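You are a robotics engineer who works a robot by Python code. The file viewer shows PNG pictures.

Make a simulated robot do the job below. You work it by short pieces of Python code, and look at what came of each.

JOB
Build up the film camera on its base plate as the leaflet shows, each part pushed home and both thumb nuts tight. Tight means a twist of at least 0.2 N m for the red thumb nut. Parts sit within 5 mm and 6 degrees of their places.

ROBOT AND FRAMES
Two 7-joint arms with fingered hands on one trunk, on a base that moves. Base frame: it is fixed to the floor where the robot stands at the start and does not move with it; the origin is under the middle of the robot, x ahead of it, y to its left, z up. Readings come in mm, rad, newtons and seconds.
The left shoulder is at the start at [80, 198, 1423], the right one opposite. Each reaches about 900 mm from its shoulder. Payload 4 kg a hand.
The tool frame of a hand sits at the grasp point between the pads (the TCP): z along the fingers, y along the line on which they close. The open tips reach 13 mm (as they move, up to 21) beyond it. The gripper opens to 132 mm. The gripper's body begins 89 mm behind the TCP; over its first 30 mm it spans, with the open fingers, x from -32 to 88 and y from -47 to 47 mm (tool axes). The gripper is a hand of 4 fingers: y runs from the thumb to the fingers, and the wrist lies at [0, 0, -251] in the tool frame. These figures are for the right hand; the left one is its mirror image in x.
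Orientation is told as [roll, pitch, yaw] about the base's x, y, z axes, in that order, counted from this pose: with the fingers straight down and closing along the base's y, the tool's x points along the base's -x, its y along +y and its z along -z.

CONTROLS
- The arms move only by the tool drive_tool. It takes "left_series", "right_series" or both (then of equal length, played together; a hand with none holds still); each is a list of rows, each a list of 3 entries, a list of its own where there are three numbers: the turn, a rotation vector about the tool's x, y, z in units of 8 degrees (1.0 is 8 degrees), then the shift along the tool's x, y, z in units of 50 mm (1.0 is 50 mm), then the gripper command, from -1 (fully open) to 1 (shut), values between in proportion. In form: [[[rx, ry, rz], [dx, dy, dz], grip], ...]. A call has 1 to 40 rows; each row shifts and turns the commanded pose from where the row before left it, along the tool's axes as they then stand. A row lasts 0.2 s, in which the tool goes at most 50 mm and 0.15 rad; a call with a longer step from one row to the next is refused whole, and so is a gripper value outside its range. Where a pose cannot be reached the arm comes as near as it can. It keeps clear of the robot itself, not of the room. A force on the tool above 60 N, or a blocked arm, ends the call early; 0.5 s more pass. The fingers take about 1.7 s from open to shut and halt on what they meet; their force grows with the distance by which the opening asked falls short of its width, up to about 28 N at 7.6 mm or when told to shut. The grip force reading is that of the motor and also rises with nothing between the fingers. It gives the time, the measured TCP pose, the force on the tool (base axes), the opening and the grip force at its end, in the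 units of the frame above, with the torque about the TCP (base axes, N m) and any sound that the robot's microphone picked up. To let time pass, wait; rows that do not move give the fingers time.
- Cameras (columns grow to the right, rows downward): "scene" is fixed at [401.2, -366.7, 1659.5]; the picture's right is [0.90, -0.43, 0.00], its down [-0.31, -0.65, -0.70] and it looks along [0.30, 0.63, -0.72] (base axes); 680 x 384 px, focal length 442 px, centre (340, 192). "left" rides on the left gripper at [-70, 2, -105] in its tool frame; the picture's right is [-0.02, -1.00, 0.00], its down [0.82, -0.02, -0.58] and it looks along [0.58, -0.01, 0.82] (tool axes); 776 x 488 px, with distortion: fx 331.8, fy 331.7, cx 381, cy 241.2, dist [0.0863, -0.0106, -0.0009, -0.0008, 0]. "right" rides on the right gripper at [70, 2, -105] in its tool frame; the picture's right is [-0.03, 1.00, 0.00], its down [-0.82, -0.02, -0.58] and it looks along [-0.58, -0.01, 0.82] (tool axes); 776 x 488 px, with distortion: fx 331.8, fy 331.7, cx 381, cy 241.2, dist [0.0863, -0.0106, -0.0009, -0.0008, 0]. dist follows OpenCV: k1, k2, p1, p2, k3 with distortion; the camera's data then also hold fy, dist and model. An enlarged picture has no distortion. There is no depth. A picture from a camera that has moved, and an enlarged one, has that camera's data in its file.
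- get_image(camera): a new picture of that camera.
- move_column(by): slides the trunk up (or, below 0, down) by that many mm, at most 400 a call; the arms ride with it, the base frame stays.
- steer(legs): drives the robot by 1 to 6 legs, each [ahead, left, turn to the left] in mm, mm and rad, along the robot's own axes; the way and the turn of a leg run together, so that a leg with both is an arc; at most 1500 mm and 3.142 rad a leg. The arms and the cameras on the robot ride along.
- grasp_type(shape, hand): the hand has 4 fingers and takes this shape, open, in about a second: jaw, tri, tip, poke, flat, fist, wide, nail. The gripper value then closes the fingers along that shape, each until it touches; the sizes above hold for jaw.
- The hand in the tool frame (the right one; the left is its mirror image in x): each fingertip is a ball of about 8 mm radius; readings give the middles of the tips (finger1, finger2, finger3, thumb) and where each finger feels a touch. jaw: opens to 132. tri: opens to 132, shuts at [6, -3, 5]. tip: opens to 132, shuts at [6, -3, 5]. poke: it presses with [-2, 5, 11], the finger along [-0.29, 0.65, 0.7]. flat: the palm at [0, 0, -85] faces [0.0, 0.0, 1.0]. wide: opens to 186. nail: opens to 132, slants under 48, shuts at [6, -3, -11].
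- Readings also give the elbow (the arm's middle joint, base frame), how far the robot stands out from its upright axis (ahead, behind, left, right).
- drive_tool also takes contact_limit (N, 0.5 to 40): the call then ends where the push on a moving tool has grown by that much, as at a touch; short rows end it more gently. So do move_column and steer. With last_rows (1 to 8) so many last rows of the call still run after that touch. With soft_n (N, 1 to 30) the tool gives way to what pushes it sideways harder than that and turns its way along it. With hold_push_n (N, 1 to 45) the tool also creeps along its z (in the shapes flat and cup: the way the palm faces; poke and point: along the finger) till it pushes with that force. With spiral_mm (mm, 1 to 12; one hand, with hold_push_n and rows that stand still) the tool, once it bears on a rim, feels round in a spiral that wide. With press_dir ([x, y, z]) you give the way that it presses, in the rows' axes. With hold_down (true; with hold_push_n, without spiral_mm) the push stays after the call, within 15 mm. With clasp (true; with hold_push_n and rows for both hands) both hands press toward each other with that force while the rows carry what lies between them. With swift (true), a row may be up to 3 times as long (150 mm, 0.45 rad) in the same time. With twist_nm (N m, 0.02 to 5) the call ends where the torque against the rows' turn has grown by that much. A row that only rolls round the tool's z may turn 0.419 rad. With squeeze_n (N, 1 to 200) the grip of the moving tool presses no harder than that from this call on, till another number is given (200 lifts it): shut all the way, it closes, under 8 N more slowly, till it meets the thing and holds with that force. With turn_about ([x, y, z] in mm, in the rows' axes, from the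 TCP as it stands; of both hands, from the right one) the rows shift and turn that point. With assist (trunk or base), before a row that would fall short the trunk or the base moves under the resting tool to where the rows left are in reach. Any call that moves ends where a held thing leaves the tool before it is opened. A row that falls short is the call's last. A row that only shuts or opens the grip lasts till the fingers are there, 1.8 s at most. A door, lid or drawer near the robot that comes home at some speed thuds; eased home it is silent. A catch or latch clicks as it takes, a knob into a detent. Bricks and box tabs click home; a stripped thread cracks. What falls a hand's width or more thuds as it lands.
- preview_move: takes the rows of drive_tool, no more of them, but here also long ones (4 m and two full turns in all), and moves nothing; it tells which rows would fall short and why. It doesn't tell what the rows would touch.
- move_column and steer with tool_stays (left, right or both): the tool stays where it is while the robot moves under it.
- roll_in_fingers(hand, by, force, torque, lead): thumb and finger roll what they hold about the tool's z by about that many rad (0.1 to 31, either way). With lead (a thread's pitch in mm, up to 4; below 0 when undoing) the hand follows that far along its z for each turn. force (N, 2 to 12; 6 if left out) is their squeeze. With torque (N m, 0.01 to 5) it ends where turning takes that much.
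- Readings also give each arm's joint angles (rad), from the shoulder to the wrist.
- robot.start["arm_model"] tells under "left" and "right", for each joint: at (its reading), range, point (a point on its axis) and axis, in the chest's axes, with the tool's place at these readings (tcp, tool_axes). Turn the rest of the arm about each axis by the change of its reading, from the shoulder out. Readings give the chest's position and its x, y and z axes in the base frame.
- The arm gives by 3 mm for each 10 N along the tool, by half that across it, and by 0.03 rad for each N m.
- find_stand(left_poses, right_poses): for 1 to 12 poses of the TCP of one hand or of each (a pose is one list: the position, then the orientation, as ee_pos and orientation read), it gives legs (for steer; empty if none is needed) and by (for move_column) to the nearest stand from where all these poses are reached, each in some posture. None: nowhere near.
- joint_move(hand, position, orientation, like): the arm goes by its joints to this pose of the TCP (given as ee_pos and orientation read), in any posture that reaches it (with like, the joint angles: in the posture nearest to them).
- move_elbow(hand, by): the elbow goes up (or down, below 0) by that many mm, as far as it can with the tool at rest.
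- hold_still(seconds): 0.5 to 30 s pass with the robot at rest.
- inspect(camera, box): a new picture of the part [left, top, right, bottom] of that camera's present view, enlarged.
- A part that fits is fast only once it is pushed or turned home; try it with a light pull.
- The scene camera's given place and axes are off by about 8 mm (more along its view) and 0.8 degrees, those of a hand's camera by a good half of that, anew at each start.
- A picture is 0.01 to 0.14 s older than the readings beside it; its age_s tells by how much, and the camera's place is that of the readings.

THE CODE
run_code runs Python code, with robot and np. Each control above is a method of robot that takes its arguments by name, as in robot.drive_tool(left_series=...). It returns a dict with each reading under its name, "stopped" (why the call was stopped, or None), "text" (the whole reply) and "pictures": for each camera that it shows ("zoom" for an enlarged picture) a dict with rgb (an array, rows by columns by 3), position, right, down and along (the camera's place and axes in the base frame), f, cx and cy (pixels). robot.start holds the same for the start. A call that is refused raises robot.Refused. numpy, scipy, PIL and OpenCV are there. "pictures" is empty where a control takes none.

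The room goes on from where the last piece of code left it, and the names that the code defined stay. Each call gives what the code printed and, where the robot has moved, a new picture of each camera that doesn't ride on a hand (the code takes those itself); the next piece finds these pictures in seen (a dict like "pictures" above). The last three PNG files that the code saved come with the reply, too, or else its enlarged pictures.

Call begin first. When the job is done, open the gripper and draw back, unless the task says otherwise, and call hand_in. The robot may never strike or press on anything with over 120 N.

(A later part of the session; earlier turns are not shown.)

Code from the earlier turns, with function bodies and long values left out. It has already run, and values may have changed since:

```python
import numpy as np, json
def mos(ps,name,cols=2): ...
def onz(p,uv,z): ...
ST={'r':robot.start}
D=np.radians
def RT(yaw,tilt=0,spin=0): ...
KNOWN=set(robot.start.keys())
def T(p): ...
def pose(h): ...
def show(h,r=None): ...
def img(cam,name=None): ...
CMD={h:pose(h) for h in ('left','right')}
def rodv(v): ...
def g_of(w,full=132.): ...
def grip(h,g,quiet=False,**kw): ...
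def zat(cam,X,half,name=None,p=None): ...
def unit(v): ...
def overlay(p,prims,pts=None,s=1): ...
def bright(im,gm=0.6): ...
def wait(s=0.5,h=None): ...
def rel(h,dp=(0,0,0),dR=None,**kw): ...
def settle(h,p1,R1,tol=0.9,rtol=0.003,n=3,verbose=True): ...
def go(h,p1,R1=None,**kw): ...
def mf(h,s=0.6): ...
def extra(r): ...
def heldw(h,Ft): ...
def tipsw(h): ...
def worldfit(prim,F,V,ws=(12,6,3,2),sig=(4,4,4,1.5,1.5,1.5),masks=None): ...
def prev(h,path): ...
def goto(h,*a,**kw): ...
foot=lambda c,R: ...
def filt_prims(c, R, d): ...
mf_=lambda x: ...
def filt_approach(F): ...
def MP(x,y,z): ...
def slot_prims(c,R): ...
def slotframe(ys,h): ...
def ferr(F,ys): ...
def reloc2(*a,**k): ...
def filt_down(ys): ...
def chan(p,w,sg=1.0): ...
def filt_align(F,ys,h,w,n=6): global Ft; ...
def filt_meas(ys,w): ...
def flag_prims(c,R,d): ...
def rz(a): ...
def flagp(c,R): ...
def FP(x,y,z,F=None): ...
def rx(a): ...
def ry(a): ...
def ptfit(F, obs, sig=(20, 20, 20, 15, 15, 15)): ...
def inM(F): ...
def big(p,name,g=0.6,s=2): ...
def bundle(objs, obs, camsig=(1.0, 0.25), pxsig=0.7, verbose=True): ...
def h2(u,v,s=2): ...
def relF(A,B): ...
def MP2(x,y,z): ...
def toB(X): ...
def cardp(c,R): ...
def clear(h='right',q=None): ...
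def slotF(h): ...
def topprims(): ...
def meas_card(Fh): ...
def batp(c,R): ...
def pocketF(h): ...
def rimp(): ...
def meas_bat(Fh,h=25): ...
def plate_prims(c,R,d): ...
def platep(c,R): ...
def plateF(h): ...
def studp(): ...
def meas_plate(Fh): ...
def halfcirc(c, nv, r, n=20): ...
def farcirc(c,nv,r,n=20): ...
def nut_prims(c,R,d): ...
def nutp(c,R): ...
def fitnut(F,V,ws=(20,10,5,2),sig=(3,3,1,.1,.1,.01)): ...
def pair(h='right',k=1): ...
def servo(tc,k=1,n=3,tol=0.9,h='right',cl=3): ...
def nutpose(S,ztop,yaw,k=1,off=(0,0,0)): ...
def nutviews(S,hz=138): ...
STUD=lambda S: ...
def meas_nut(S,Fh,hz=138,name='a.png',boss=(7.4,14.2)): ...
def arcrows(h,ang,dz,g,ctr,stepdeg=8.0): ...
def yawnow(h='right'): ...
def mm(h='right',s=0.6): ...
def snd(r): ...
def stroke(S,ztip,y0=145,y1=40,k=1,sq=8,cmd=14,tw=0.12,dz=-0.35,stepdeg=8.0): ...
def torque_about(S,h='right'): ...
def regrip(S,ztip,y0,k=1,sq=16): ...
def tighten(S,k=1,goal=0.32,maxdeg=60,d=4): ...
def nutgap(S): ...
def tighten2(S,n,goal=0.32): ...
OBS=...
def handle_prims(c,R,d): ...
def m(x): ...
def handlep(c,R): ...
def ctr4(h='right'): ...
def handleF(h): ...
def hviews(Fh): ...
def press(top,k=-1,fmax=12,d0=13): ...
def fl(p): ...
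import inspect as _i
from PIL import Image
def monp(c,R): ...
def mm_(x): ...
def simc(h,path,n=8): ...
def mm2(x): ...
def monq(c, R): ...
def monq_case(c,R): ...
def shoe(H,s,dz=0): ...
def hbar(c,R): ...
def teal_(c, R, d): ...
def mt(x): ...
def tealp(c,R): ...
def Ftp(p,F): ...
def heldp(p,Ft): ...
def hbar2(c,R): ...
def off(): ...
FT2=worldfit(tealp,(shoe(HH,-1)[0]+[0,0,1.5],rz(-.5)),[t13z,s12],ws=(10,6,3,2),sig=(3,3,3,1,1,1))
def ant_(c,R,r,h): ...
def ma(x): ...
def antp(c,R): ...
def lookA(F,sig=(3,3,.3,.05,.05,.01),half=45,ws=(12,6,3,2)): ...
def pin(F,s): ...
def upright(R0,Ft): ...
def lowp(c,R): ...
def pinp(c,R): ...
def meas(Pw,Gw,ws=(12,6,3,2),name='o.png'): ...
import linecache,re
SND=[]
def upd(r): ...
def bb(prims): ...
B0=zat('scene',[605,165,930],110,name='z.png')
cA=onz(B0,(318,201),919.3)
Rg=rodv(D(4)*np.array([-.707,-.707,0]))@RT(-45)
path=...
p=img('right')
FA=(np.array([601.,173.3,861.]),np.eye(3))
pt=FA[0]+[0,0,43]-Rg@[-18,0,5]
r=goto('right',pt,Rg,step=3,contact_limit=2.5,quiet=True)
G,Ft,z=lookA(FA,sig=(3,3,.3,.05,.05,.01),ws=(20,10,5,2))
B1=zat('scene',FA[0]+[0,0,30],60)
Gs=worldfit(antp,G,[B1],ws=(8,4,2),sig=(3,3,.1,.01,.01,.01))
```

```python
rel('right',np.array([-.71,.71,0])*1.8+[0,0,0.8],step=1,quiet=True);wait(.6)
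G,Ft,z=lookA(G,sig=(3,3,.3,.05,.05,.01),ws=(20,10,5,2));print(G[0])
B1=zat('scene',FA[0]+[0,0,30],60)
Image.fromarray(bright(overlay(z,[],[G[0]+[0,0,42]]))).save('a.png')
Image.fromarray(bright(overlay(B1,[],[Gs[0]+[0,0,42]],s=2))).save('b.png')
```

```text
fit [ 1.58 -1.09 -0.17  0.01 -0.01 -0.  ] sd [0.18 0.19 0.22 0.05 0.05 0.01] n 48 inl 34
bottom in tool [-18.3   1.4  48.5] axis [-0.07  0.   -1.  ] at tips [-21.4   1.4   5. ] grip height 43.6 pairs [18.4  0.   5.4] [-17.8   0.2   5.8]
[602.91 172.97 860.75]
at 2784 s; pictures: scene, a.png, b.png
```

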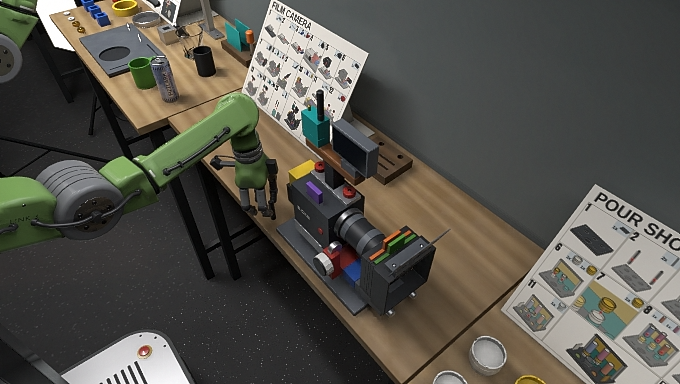

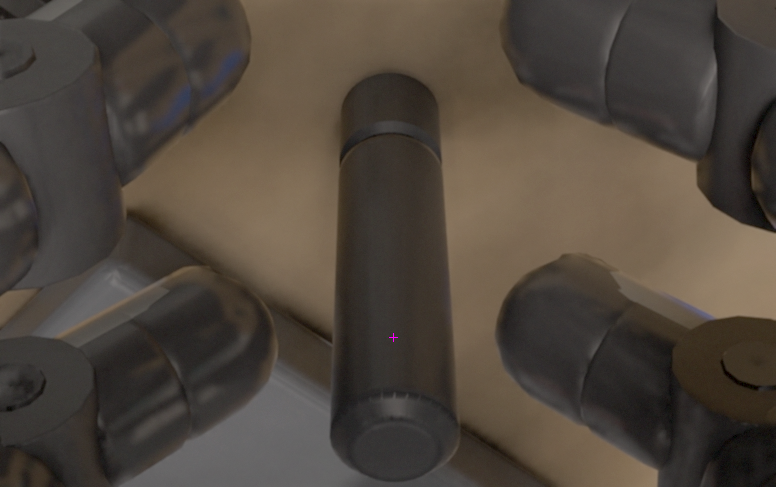

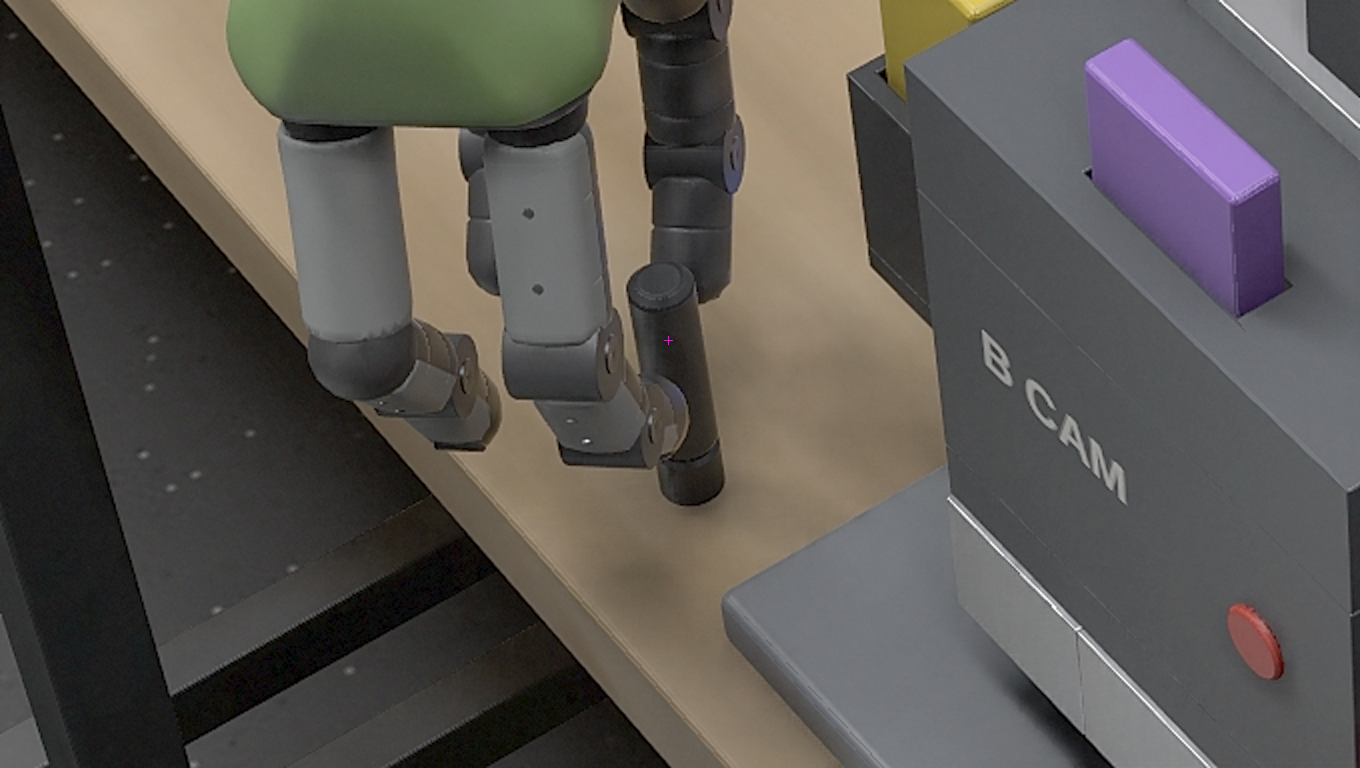

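```python
r=grip('right',g_of(0),squeeze_n=4);print(r.get('right_touch'));wait(.5)
B2=zat('scene',FA[0]+[0,0,30],60)
tc=ST['r'].get('right_touch');print(tc)
if tc and tc[1] and tc[2]:
    r=grip('right',1,squeeze_n=7);print(r.get('right_touch'))
    rel('right',[0,0,5],step=1.5,quiet=True);wait(2);print(ST['r'].get('right_touch'),np.array(ST['r']['right_fingertips']))
B3=zat('scene',FA[0]+[0,0,30],60);z=zat('right',FA[0]+[0,0,35],50)
mos([bright(B2['rgb']),bright(B3['rgb']),bright(z['rgb'])],'o.png')
```

```text
R t 2785.0 p [586.5 187.2 907.7] z[0.051, -0.049, -0.997] y[0.704, 0.71, 0.001] F [-0.6 -0.8 -0.3] M [-0.01 -0.02 -0.01] op 0.0 gf 4.0 q [-0.21 -0.02  0.92  0.74  2.44  1.95  1.92] el [ 270.  134. 1174.] 
[None, [-18.7, 4.4, 6.9], [-17.9, -8.5, 4.8], None]
[None, [-17.5, 4.2, 6.1], [-18.8, -8.4, 4.6], None]
R t 2786.1 p [586.5 187.2 907.8] z[0.051, -0.049, -0.997] y[0.704, 0.71, 0.001] F [-0.1  0.2  0.6] M [-0.03  0.01  0.03] op 0.0 gf 6.8 q [-0.21 -0.02  0.92  0.74  2.44  1.95  1.92] el [ 270.  134. 1174.] 
[None, [-17.5, 4.7, 5.7], [-17.9, -7.7, 4.4], None]
[None, [-17.9, 4.8, 5.7], [-18.0, -8.2, 5.2], None] [[ 18.4   8.    5.4]
 [-17.6  10.6   6.1]
 [-18.  -13.3   4.7]
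 [ 18.   -2.7   4.9]]
at 2789 s; pictures: scene, o.png
```

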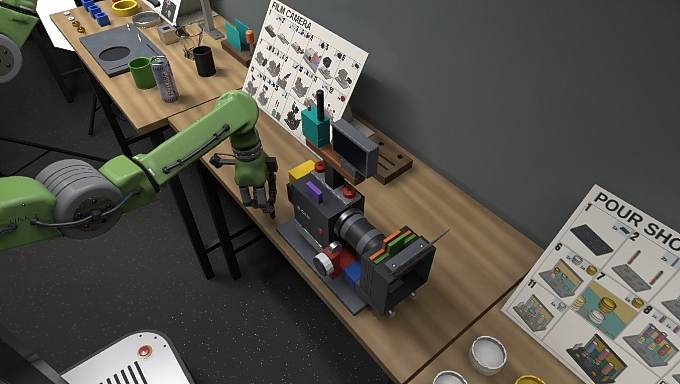

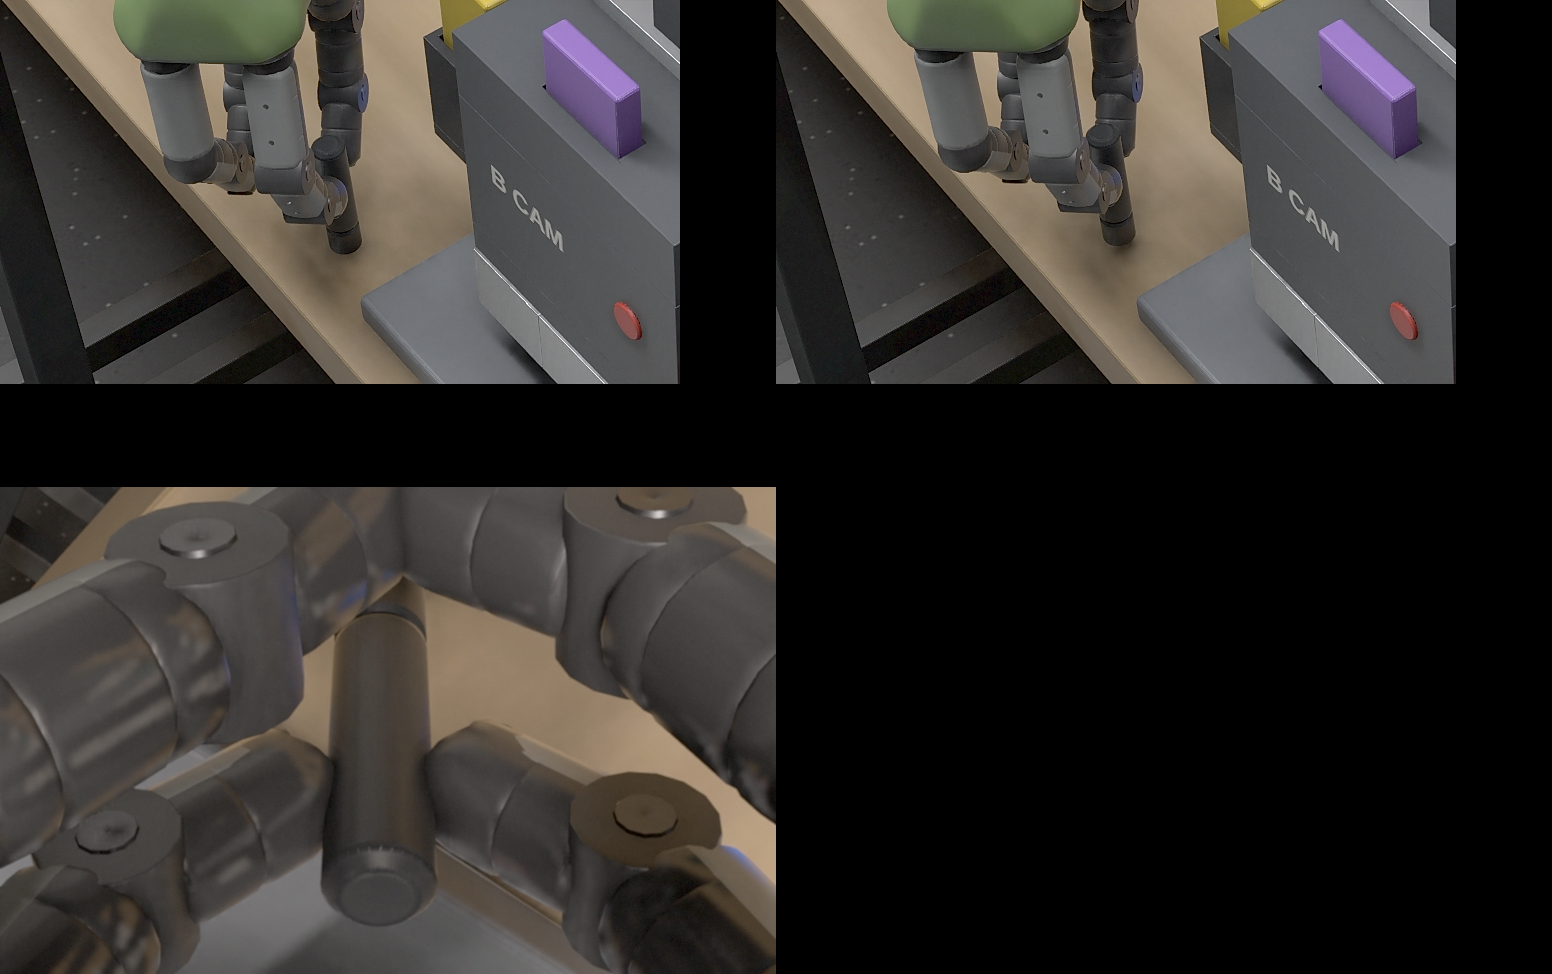

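```python
zz=unit(np.array([-.07,-.03,-1.]));FtA=(np.array([-15.2,-0.2,47.6]),rodv(np.cross([0,0,-1.],zz))@np.diag([1.,-1,-1]))
print(FtA[1][:,2])
Rp=upright(RT(-90),FtA);pr=pin(FT2,1);pt=pr+[0,0,12]-Rp@FtA[0];print(pr,pt,Rp.round(3))
path=[([615,260,935],Rg),([640,260,1150],upright(RT(-70),FtA)),([678,200,1250],Rp),(pt,Rp)]
simc('right',path);prev('right',path)
for p,R in path: goto('right',p,R,step=18,rstep=.06,quiet=True)
print(ST['r'].get('right_touch'))
goto('left',[590,440,1220],RT(-20,45,180),quiet=True)
goto('left',[565,195,1195],RT(-42,55,180),quiet=True,step=30);wait(.8);show('left');show('right')
l1=img('left');zl=zat('left',pr+[0,0,15],70,p=l1);zs=zat('scene',pr+[0,0,10],60)
mos([bright(overlay(p,antp(*heldw('right',FtA))+tealp(*FT2))) for p in (zl,zs)]+[l1],'o.png')
```

```text
[-0.07 -0.03 -1.  ]
[ 672.84  101.25 1190.35] [ 674.44  119.73 1248.74] [[-0.    1.   -0.03]
 [ 1.   -0.   -0.07]
 [-0.07 -0.03 -1.  ]]
  sim [615. 260. 935.] [-0.34  0.22  0.82  0.61  2.43  1.97  2.04] el [ 313.  171. 1200.] err 0.001 teal 71
  sim [ 640.  260. 1150.] [-0.33  0.52  1.14  0.29  2.01  2.59  2.03] el [ 359.  184. 1323.] err 0.000 teal 115
  sim [ 678.  200. 1250.] [-0.2   0.92  1.    0.06  1.87  2.76  2.11] el [ 398.  160. 1409.] err 0.000 ant 174
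  sim [ 674.44  119.73 1248.74] [-0.06  0.83  1.12  0.06  1.82  2.81  1.92] el [ 391.  120. 1401.] err 0.000 ant 191
  sim [615. 260. 935.] [-0.34  0.22  0.82  0.61  2.43  1.97  2.04] el [ 313.  171. 1200.] err 0.001
  sim [ 640.  260. 1150.] [-0.33  0.52  1.14  0.29  2.01  2.59  2.03] el [ 359.  184. 1323.] err 0.000
  sim [ 678.  200. 1250.] [-0.2   0.92  1.    0.06  1.87  2.76  2.11] el [ 398.  160. 1409.] err 0.000
  sim [ 674.44  119.73 1248.74] [-0.06  0.83  1.12  0.06  1.82  2.81  1.92] el [ 391.  120. 1401.] err 0.000
11 every row is in reach
[None, [-19.1, 4.1, 6.1], [-17.7, -6.4, 4.9], None]
L t 2802.4 p [ 564.3  195.6 1196.2] z[0.608, -0.546, -0.577] y[-0.667, -0.745, 0.002] F [-0.2  0.8 -0.6] M [0.02 0.01 0.03] op 131.3 gf 0.1 q [-0.53 -0.31  1.01  1.64  0.67 -1.68 -1.21] el [ 197.  456. 1156.] 
R t 2802.4 p [ 675.1  116.5 1251.5] z[-0.03, -0.07, -0.997] y[0.999, 0.007, -0.031] F [-0.3 -0.3 -0.1] M [-0.   -0.01  0.  ] op 0.0 gf 6.8 q [-0.06  0.83  1.13  0.04  1.83  2.79  1.92] el [ 387.  120. 1408.]
at 2802 s; pictures: scene, o.png
```

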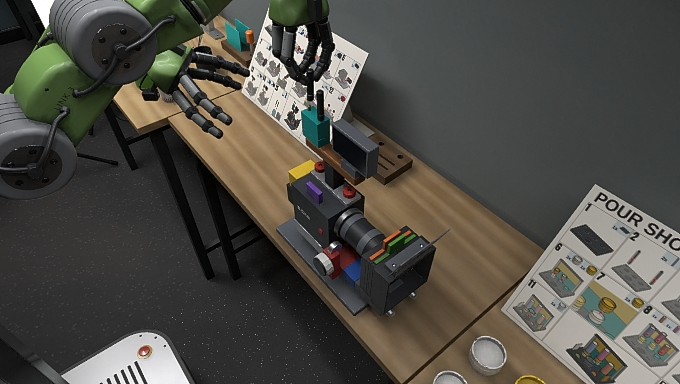

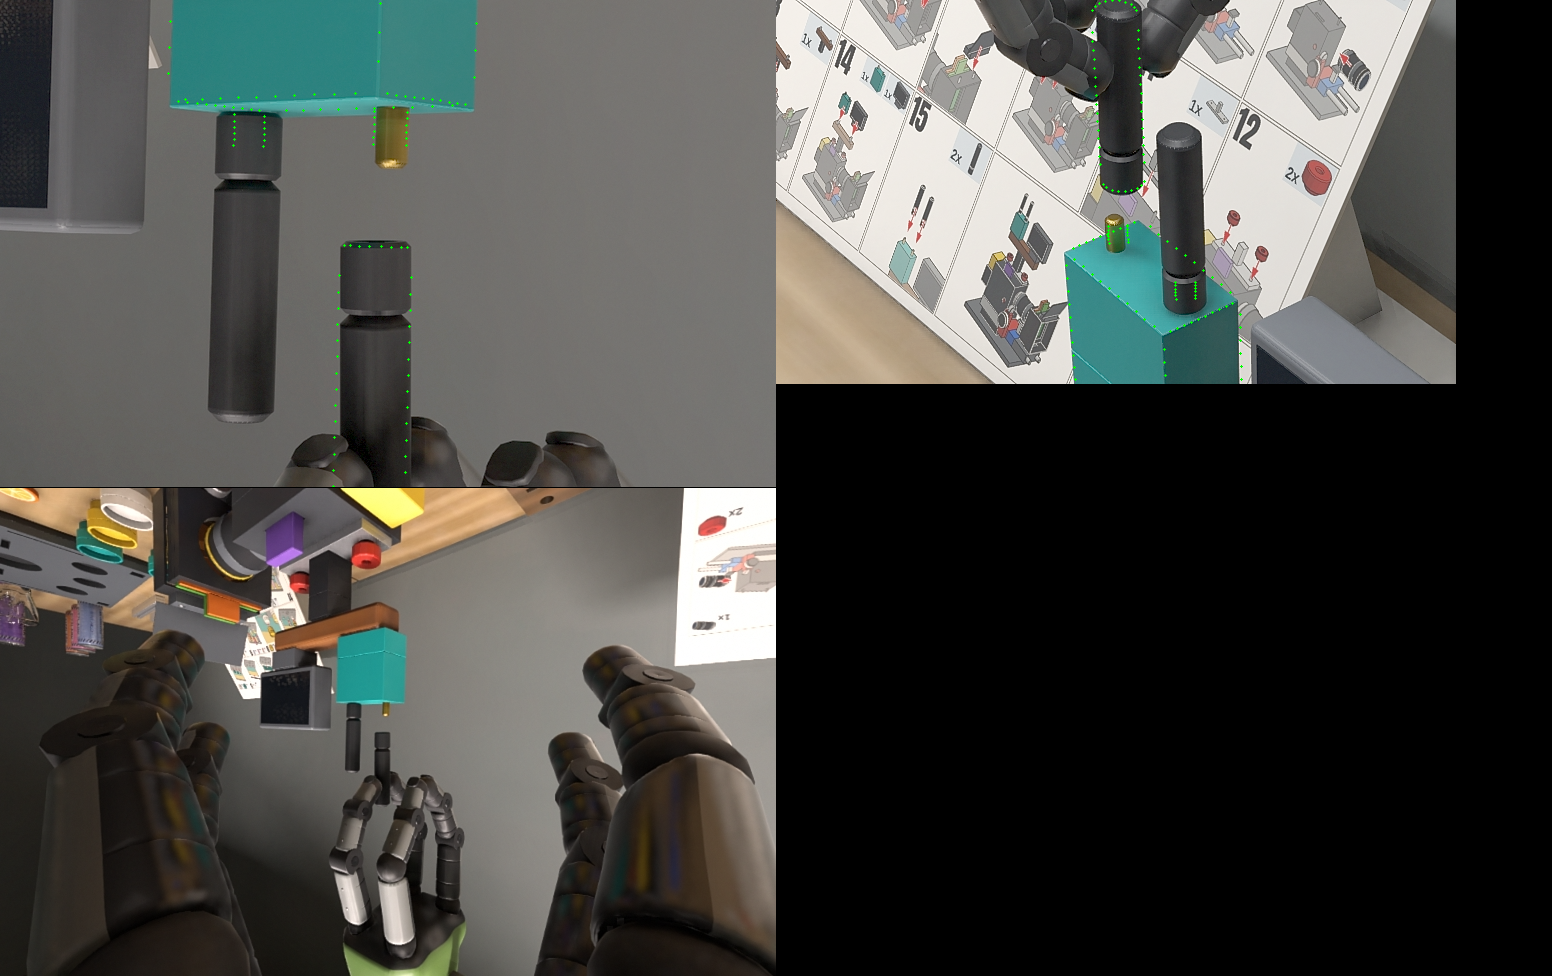

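```python
P,A=meas((pr,np.eye(3)),(heldw('right',FtA)[0]-[0,0,1],np.eye(3)),name='a.png')
o=A[0]-P[0]
rel('right',[-o[0],-o[1],-o[2]+4],step=1.5,quiet=True,contact_limit=1.5)
P,A=meas(P,(P[0]+[0,0,4.5],A[1]))
```

```text
fit [ 0.55 -0.11  0.92 -0.21 -0.17 -0.08] sd [0.62 0.61 0.08 0.1  0.15 0.21] n 64 inl 44
fit [-0.69  0.7   0.4   0.   -0.    0.  ] sd [0.05 0.05 0.08 0.01 0.01 0.01] n 64 inl 62
fit [-0.59  0.1  -0.32 -0.34  1.96  0.  ] sd [0.07 0.07 0.08 0.32 0.33 0.01] n 88 inl 83
offset [ 0.89 -3.83 13.04] axis [0.03 0.01 1.  ]
fit [ 0.79 -0.22  0.94 -0.37 -0.34 -0.03] sd [0.63 0.62 0.08 0.1  0.15 0.21] n 63 inl 49
fit [-0.01  0.01  0.07  0.   -0.   -0.  ] sd [0.05 0.05 0.06 0.01 0.01 0.01] n 62 inl 58
fit [-0.99  0.76 -1.15  0.29  0.38 -0.  ] sd [0.08 0.07 0.06 0.3  0.32 0.01] n 88 inl 87
offset [-0.98  0.75  3.27] axis [0.04 0.   1.  ]
at 2806 s; pictures: scene, a.png, o.png
```

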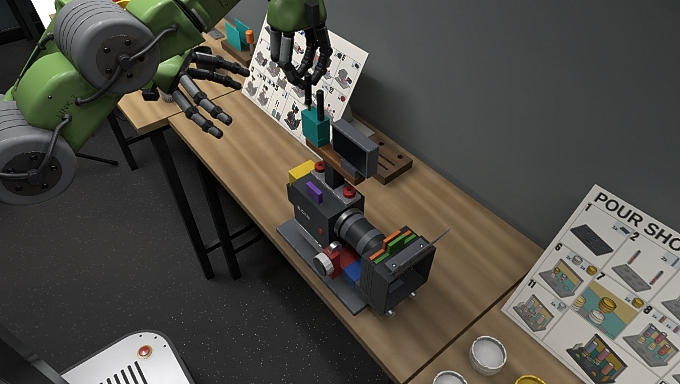

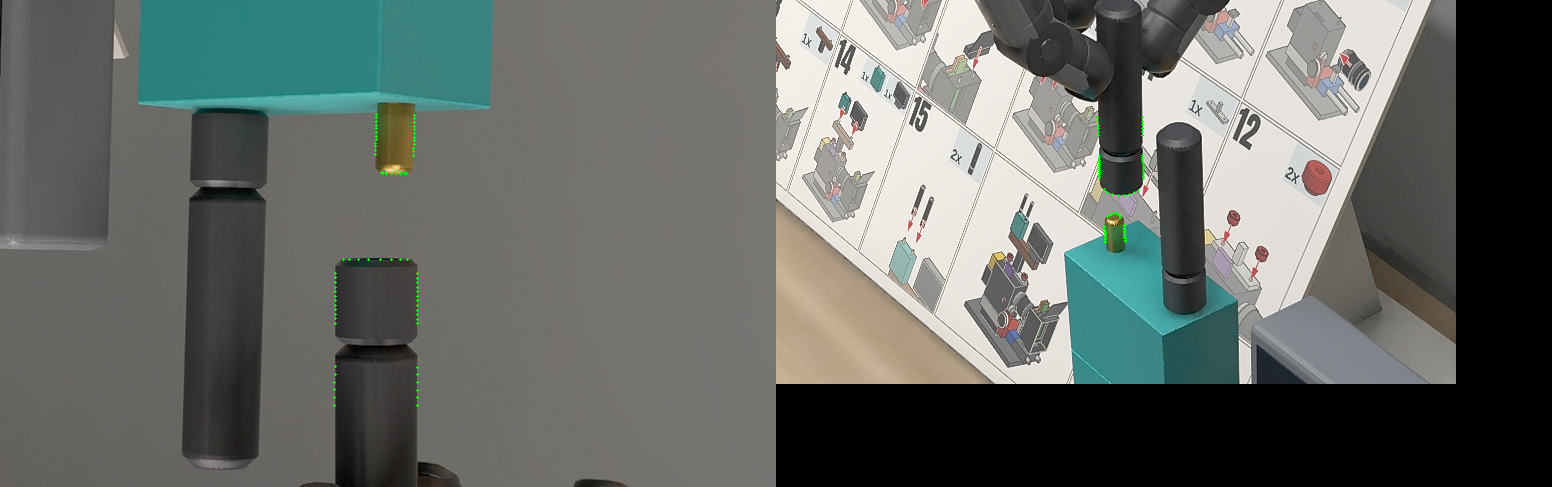

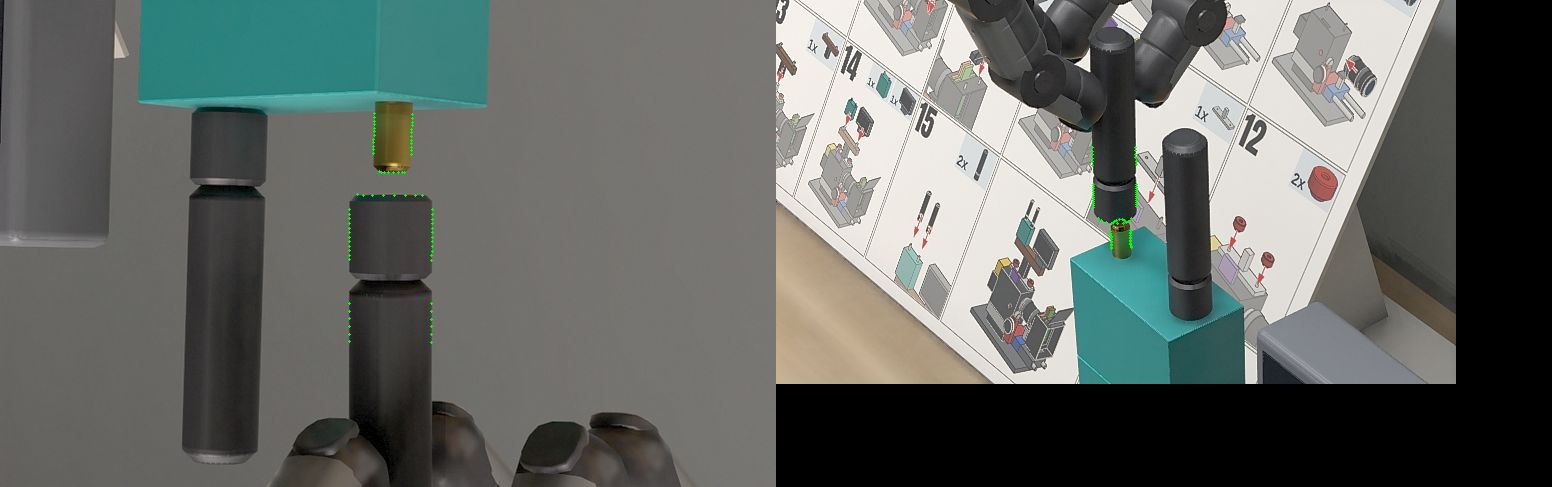

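```python
o=A[0]-P[0]
rel('right',[-o[0]*.9,-o[1]*.9,-1],step=1,quiet=True,contact_limit=1.5)
P,A=meas(P,(P[0]+[0,0,2.3],A[1]),name='a.png')
o=A[0]-P[0]
if np.linalg.norm(o[:2])<1.1:
    r=rel('right',[-o[0]*.5,-o[1]*.5,-o[2]-4.5],step=1,quiet=True,contact_limit=1.5);print(r['stopped'] is not None,mf('right'))
    zl=zat('left',P[0]+[0,0,12],60);zs=zat('scene',P[0]+[0,0,10],60)
    mos([bright(zl['rgb']),bright(zs['rgb'])],'o.png')
```

```text
fit [ 0.17  0.19  1.04 -0.36 -0.34 -0.15] sd [0.71 0.67 0.08 0.1  0.15 0.2 ] n 65 inl 48
fit [ 0.01  0.01 -0.01  0.   -0.   -0.  ] sd [0.05 0.05 0.06 0.01 0.01 0.01] n 62 inl 58
fit [-0.58  0.25  1.16  0.13  0.01 -0.  ] sd [0.08 0.07 0.06 0.31 0.32 0.01] n 88 inl 87
offset [-0.59  0.24  3.47] axis [ 0.04 -0.    1.  ]
False [-0.18 -0.09 -0.46]
at 2810 s; pictures: scene, a.png, o.png
```

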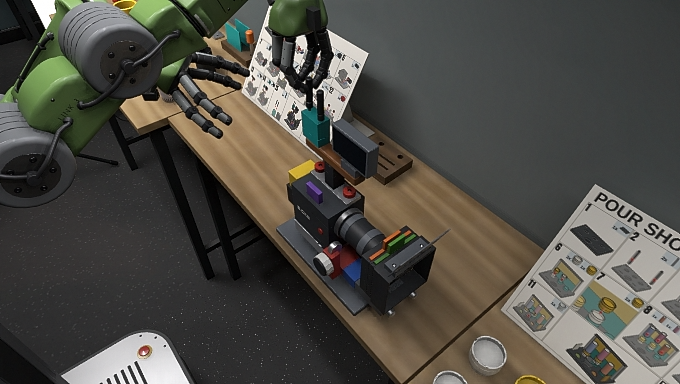

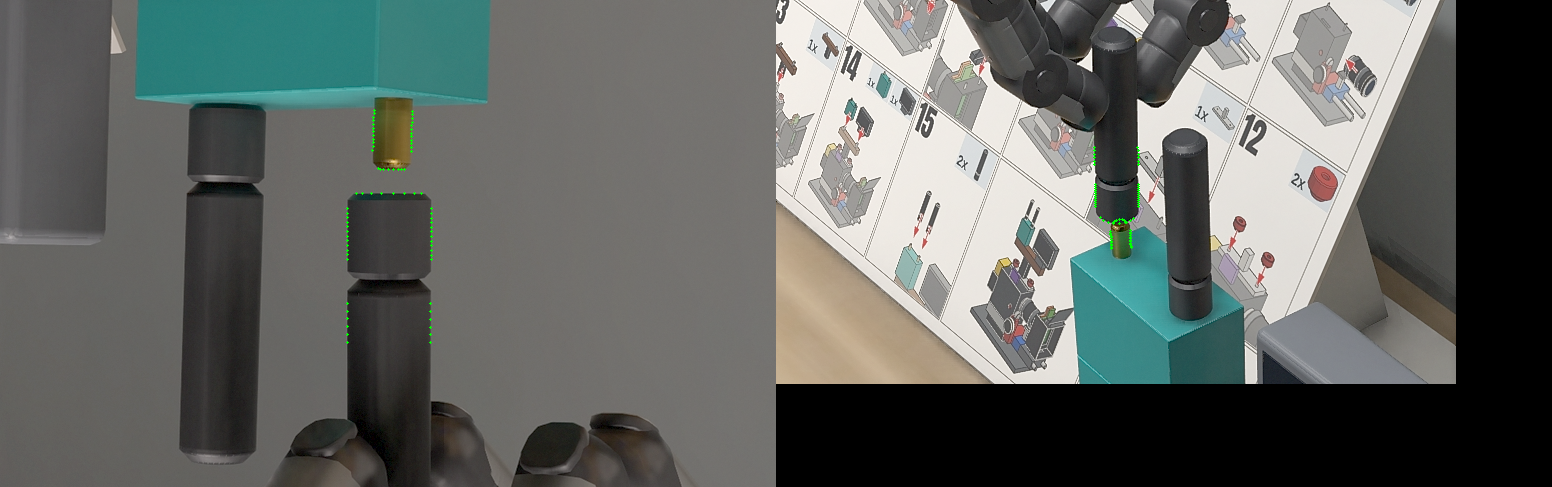

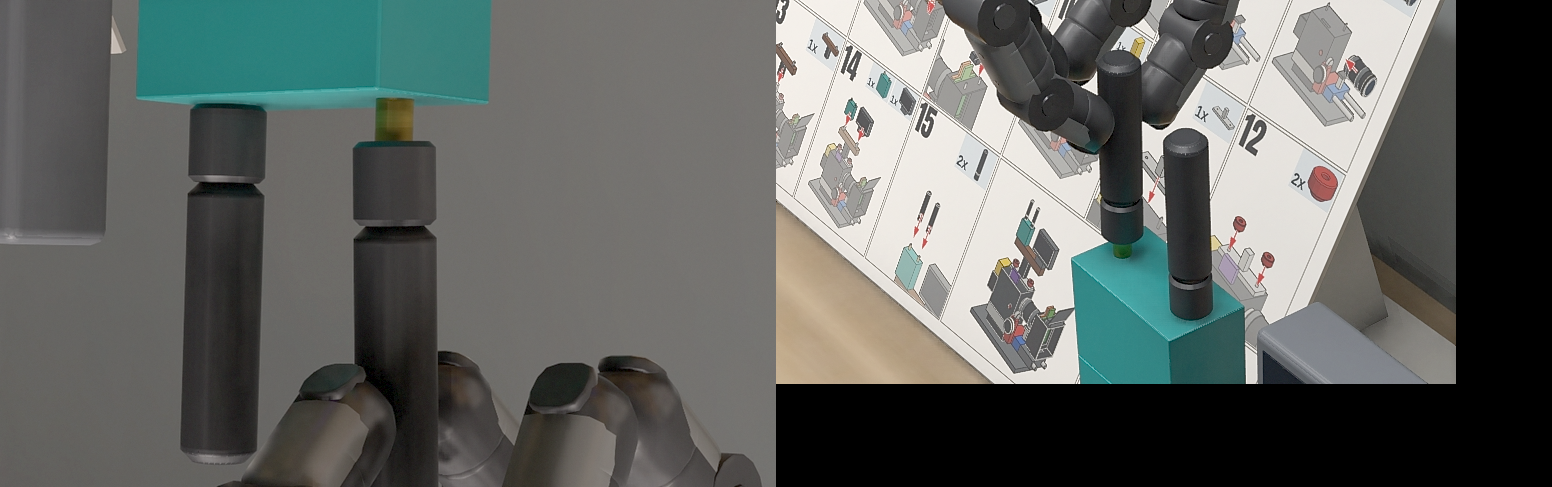

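```python
n0=len(SND)
r=rel('right',[-0.5,0,-7.5],step=1,quiet=True,contact_limit=2);print(r['stopped'] is not None,mf('right'))
for i in range(6):
    r=rel('right',[0,0.15,-1.2],step=1,quiet=True);f=mf('right');print(f)
    if len(SND)>n0 or f[2]>4:break
zl=zat('left',P[0]+[0,0,12],60);zs=zat('scene',P[0]+[0,0,10],60)
mos([bright(zl['rgb']),bright(zs['rgb'])],'o.png')
```

```text
False [-0.29 -0.15  0.72]
>>> 2813.1 ['heard: snap']
[-0.09  0.3   2.87]
at 2814 s; pictures: scene, o.png
```

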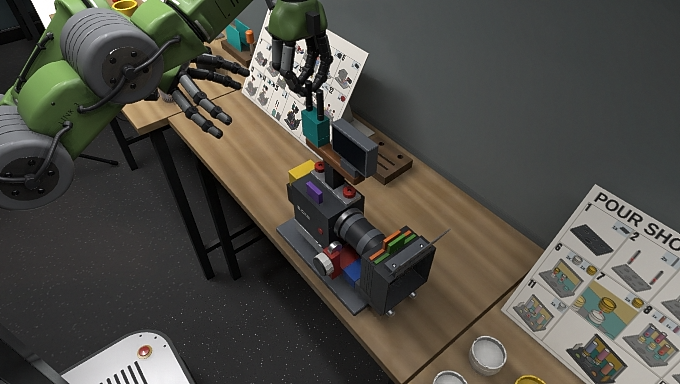

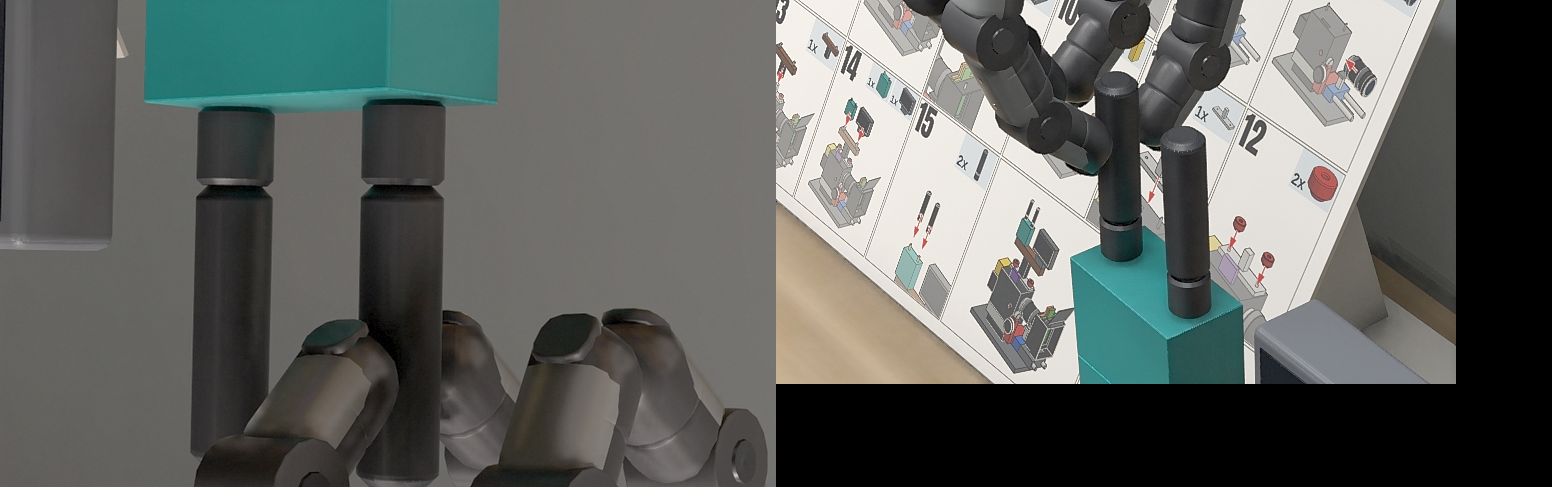

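```python
rel('right',[0,0,1.5],step=1,quiet=True);print(mf('right'))
grip('right',g_of(30),squeeze_n=200,quiet=True);wait(.5)
rel('right',[0,0,29],step=4,quiet=True,contact_limit=2);wait(.5);show('right')
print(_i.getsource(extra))
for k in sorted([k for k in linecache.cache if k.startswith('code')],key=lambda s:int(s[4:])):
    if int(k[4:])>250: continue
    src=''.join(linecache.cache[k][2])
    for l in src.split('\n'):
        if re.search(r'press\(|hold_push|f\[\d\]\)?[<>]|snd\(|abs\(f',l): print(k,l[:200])
```

```text
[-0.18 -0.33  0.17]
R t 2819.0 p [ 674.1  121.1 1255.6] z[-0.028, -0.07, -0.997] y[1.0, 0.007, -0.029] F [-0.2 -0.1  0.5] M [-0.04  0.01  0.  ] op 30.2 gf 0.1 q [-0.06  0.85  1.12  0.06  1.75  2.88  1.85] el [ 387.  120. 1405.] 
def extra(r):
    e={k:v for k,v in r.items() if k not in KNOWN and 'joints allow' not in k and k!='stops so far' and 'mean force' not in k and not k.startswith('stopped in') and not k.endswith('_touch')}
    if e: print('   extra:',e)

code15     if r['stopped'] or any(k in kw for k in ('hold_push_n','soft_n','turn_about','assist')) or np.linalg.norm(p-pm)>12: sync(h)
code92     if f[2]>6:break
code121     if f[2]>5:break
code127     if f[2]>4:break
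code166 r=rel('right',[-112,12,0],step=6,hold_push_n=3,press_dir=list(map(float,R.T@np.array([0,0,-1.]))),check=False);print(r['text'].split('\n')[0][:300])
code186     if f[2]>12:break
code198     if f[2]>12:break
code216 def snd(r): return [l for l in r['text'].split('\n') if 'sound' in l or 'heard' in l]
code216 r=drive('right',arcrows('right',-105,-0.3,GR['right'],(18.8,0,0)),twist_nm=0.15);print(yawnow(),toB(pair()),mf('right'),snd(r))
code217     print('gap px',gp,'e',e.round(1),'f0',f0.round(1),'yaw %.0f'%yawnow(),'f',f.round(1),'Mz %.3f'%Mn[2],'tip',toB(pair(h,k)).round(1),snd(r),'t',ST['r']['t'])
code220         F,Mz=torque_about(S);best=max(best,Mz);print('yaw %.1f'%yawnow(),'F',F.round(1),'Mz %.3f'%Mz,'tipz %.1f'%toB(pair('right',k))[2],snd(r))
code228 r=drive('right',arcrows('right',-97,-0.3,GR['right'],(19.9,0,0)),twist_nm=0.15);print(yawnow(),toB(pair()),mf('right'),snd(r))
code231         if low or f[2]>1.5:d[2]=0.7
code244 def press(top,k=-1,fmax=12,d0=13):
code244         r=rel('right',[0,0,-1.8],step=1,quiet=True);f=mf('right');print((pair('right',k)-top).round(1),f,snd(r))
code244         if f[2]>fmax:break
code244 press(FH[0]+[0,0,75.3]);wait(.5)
at 2819 s; pictures: scene
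```

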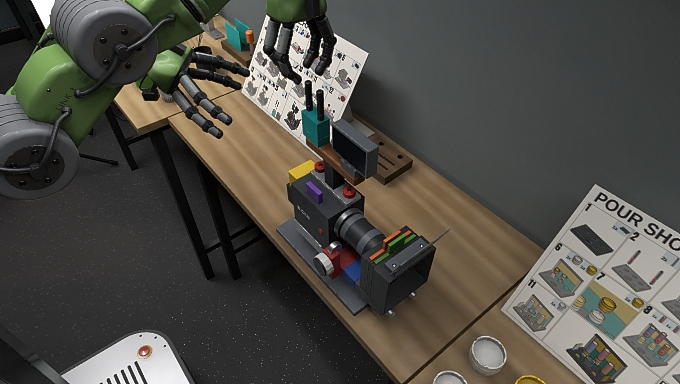

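```python
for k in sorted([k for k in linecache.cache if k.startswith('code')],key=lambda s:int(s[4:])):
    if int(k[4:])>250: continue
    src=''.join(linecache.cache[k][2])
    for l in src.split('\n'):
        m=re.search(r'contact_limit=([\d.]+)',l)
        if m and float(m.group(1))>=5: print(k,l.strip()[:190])
print(KNOWN)
```

```text
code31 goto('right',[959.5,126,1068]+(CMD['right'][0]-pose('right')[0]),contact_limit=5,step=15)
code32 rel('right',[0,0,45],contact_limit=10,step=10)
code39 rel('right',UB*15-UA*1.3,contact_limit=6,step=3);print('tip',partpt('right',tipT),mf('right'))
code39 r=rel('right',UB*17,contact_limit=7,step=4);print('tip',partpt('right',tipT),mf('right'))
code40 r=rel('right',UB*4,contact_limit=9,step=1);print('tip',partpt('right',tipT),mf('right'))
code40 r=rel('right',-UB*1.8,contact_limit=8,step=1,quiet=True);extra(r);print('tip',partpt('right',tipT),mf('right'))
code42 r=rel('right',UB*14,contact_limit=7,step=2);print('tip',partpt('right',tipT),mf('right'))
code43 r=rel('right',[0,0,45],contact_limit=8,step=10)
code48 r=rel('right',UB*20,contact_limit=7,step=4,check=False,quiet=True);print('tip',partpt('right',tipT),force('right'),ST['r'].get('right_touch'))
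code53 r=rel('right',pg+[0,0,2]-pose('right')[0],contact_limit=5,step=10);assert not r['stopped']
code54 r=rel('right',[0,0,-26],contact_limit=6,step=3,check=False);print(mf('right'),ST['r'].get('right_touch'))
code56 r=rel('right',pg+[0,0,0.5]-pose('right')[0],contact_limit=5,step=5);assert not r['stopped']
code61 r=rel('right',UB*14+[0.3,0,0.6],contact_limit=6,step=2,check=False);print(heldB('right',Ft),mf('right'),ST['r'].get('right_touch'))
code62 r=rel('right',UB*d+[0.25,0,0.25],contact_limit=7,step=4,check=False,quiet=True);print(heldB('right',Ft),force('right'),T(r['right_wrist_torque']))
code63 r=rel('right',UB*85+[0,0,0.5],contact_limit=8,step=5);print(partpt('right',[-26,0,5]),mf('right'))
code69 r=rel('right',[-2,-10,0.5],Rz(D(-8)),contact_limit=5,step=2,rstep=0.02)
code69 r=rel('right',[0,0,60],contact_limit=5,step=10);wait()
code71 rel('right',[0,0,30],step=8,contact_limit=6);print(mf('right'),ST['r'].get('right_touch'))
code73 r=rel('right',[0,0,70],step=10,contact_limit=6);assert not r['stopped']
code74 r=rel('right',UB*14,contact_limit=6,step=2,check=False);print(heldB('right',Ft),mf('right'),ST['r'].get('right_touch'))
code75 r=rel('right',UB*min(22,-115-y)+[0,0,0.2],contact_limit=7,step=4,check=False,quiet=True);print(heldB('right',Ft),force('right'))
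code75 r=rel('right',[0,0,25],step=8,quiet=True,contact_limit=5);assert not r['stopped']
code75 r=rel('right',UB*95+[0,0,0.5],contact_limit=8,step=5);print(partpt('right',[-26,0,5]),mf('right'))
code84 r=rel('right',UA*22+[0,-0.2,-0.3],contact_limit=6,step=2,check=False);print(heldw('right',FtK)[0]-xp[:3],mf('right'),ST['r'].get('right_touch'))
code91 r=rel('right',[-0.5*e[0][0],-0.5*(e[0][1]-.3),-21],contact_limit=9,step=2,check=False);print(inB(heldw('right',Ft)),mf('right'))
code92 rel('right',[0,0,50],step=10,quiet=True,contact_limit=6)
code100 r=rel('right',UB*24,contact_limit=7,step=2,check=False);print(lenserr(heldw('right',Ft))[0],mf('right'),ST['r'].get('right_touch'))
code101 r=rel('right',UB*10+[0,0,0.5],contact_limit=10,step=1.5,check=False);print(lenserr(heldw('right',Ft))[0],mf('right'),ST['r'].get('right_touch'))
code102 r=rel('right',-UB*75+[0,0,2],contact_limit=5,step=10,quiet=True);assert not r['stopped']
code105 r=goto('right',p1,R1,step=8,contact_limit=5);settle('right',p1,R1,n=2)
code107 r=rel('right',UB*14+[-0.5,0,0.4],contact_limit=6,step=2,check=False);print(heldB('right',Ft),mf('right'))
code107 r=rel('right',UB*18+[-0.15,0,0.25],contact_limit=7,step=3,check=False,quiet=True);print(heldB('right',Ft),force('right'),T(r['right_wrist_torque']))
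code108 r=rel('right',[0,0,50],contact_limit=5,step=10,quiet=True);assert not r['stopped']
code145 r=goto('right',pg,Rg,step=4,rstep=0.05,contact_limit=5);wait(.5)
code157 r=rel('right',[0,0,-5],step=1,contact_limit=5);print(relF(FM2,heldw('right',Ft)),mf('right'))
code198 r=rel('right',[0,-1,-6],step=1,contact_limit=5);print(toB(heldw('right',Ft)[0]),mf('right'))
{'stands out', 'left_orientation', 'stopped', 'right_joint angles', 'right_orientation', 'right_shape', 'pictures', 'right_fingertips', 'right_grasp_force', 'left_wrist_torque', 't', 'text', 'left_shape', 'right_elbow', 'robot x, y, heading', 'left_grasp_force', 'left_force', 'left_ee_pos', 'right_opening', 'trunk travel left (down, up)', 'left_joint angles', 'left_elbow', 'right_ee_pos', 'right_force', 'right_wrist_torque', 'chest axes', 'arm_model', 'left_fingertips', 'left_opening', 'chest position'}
at 2819 s; pictures: none, as the robot has not moved
```

```python
Rg=RT(-91)
goto('right',[673,110,1256],CMD['right'][1],g=g_of(48),quiet=True)
path=[([672.5,84,1250],rodv(D(1.5)*np.array([0,1.,0]))@Rg),([672.5,84,1215],Rg)]
simc('right',path)
for p,R in path: r=goto('right',p,R,step=8,quiet=True,contact_limit=2.5);assert not r['stopped']
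settle('right',[672.5,84,1215],Rg);wait(.5)
t=img('right');Ft_=worldfit(tealp,FT2,[t],ws=(6,3,2),sig=(3,3,1,.5,.5,1));print(Ft_[0],ctr4())
l=zat('left',[672,84,1215],110)
mos([overlay(t,tealp(*Ft_)),bright(l['rgb'])],'o.png')
```

```text
sim [ 672.5   84.  1250. ] [0.03 0.81 1.13 0.08 1.87 2.83 1.85] el [ 389.   95. 1399.] err 0.003 ant 191
  sim [ 672.5   84.  1215. ] [0.03 0.67 1.13 0.25 1.92 2.78 1.9 ] el [ 384.   95. 1361.] err 0.000 ant 159
R t 2825.2 p [ 672.6   83.6 1216.6] z[-0.001, 0.004, -1.0] y[1.0, -0.012, -0.001] F [ 0.3 -0.1 -0.5] M [ 0.04 -0.01 -0.01] op 47.9 gf 0.0 q [0.04 0.65 1.13 0.26 1.91 2.8  1.88] el [ 383.   96. 1363.] 
fit [-0.88 -0.29  0.87  0.02 -0.01 -0.35] sd [0.26 0.22 0.55 0.21 0.28 0.31] n 80 inl 70
[ 671.58   83.45 1125.64] [ 672.73   83.73 1212.08]
at 2826 s; pictures: scene, o.png
```

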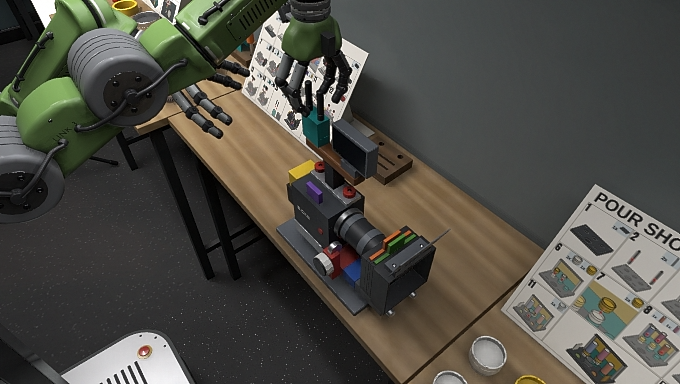

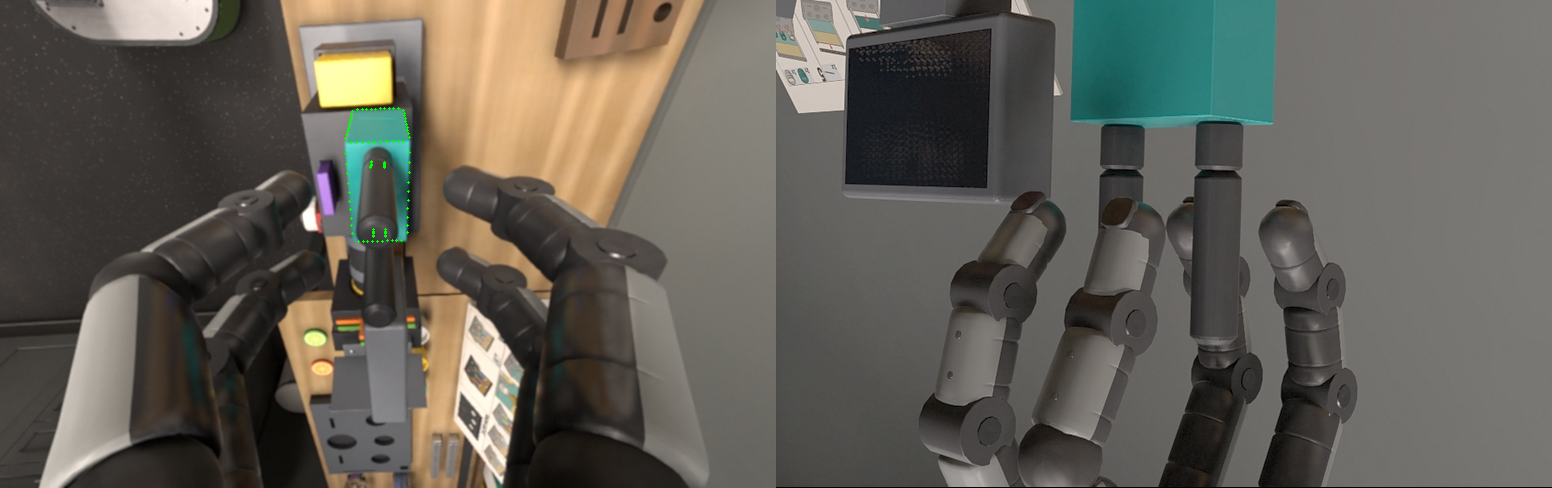

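```python
r=goto('right',[672,83.6,1173],Rg,step=4,quiet=True,contact_limit=2.5);assert not r['stopped']
settle('right',[672,83.6,1173],Rg)
grip('right',g_of(35),quiet=True)
r=grip('right',g_of(6),squeeze_n=7);print(r.get('right_touch'))
r=grip('right',g_of(3),squeeze_n=20);print(r.get('right_touch'),mf('right'))
for i in range(9):
    r=rel('right',[0,0,-1.3],step=1,quiet=True);f=mf('right');print(f,pose('right')[0].round(1),[t and round(t[2],1) for t in ST['r'].get('right_touch',[])])
    if f[2]>12.5:break
l=zat('left',[672,60,1130],130)
for i in range(6):
    if mf('right')[2]<1.5:break
    rel('right',[0,0,1.6],step=1,quiet=True)
print(mf('right'),SND)
l2=zat('left',[672,60,1130],130)
mos([bright(l['rgb']),bright(l2['rgb'])],'o.png')
```

```text
R t 2830.0 p [ 673.9   82.8 1173.7] z[-0.002, 0.003, -1.0] y[1.0, -0.02, -0.002] F [ 0.7 -0.5 -0.5] M [ 0.    0.01 -0.02] op 47.9 gf 0.0 q [0.04 0.58 1.05 0.38 2.   2.7  1.98] el [ 380.   96. 1330.] 
R t 2832.3 p [ 673.8   83.6 1172.1] z[-0.002, 0.005, -1.0] y[1.0, -0.02, -0.002] F [ 0.1 -0.8 -0.2] M [0.04 0.05 0.01] op 25.0 gf 7.1 q [0.04 0.58 1.06 0.38 2.   2.7  1.98] el [ 377.   95. 1330.] 
[[18.7, 13.8, 5.7], [-17.4, 12.5, 5.1], [-17.7, -15.2, 5.2], [17.8, -15.9, 4.9]]
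R t 2832.8 p [ 673.5   83.5 1172. ] z[-0.002, 0.003, -1.0] y[1.0, -0.02, -0.002] F [ 0.1 -0.8 -0.1] M [ 0.04 -0.01  0.02] op 25.0 gf 20.3 q [0.04 0.58 1.06 0.38 2.   2.7  1.98] el [ 377.   95. 1330.] 
[[17.8, 13.9, 5.8], [-17.6, 14.0, 4.9], [-18.0, -14.9, 4.0], [17.9, -13.7, 3.6]] [-0.21 -0.14  0.4 ]
[-0.03 -0.63 -0.24] [ 673.6   83.  1172.4] [4.4, 4.1, 4.2, 4.4]
[ 0.23 -0.29  0.39] [ 673.    84.1 1171.3] [4.8, 4.1, 4.9, 3.9]
[-0.53  1.3   3.72] [ 673.1   83.8 1171. ] [4.9, 3.5, 3.9, 4.5]
[-0.89  0.84  3.98] [ 673.5   84.3 1170.8] [4.5, 4.3, 4.8, 3.4]
[-1.3   1.67  6.64] [ 673.9   83.7 1171.5] [5.2, 3.7, 3.8, 3.9]
[0.42 1.31 7.09] [ 672.3   85.3 1170. ] [5.2, 4.3, 4.2, 3.2]
[0.92 1.29 8.08] [ 672.1   85.4 1169.8] [4.6, 3.9, 3.7, 3.5]
[0.93 2.27 9.33] [ 672.2   85.5 1169.6] [4.6, 4.1, 3.7, 4.1]
[ 0.76  2.12 11.61] [ 673.6   85.2 1169.7] [4.7, 4.0, 4.4, 3.1]
[ 0.02 -0.49  0.26] [(2813.1, ['heard: snap'])]
at 2852 s; pictures: scene, o.png
```

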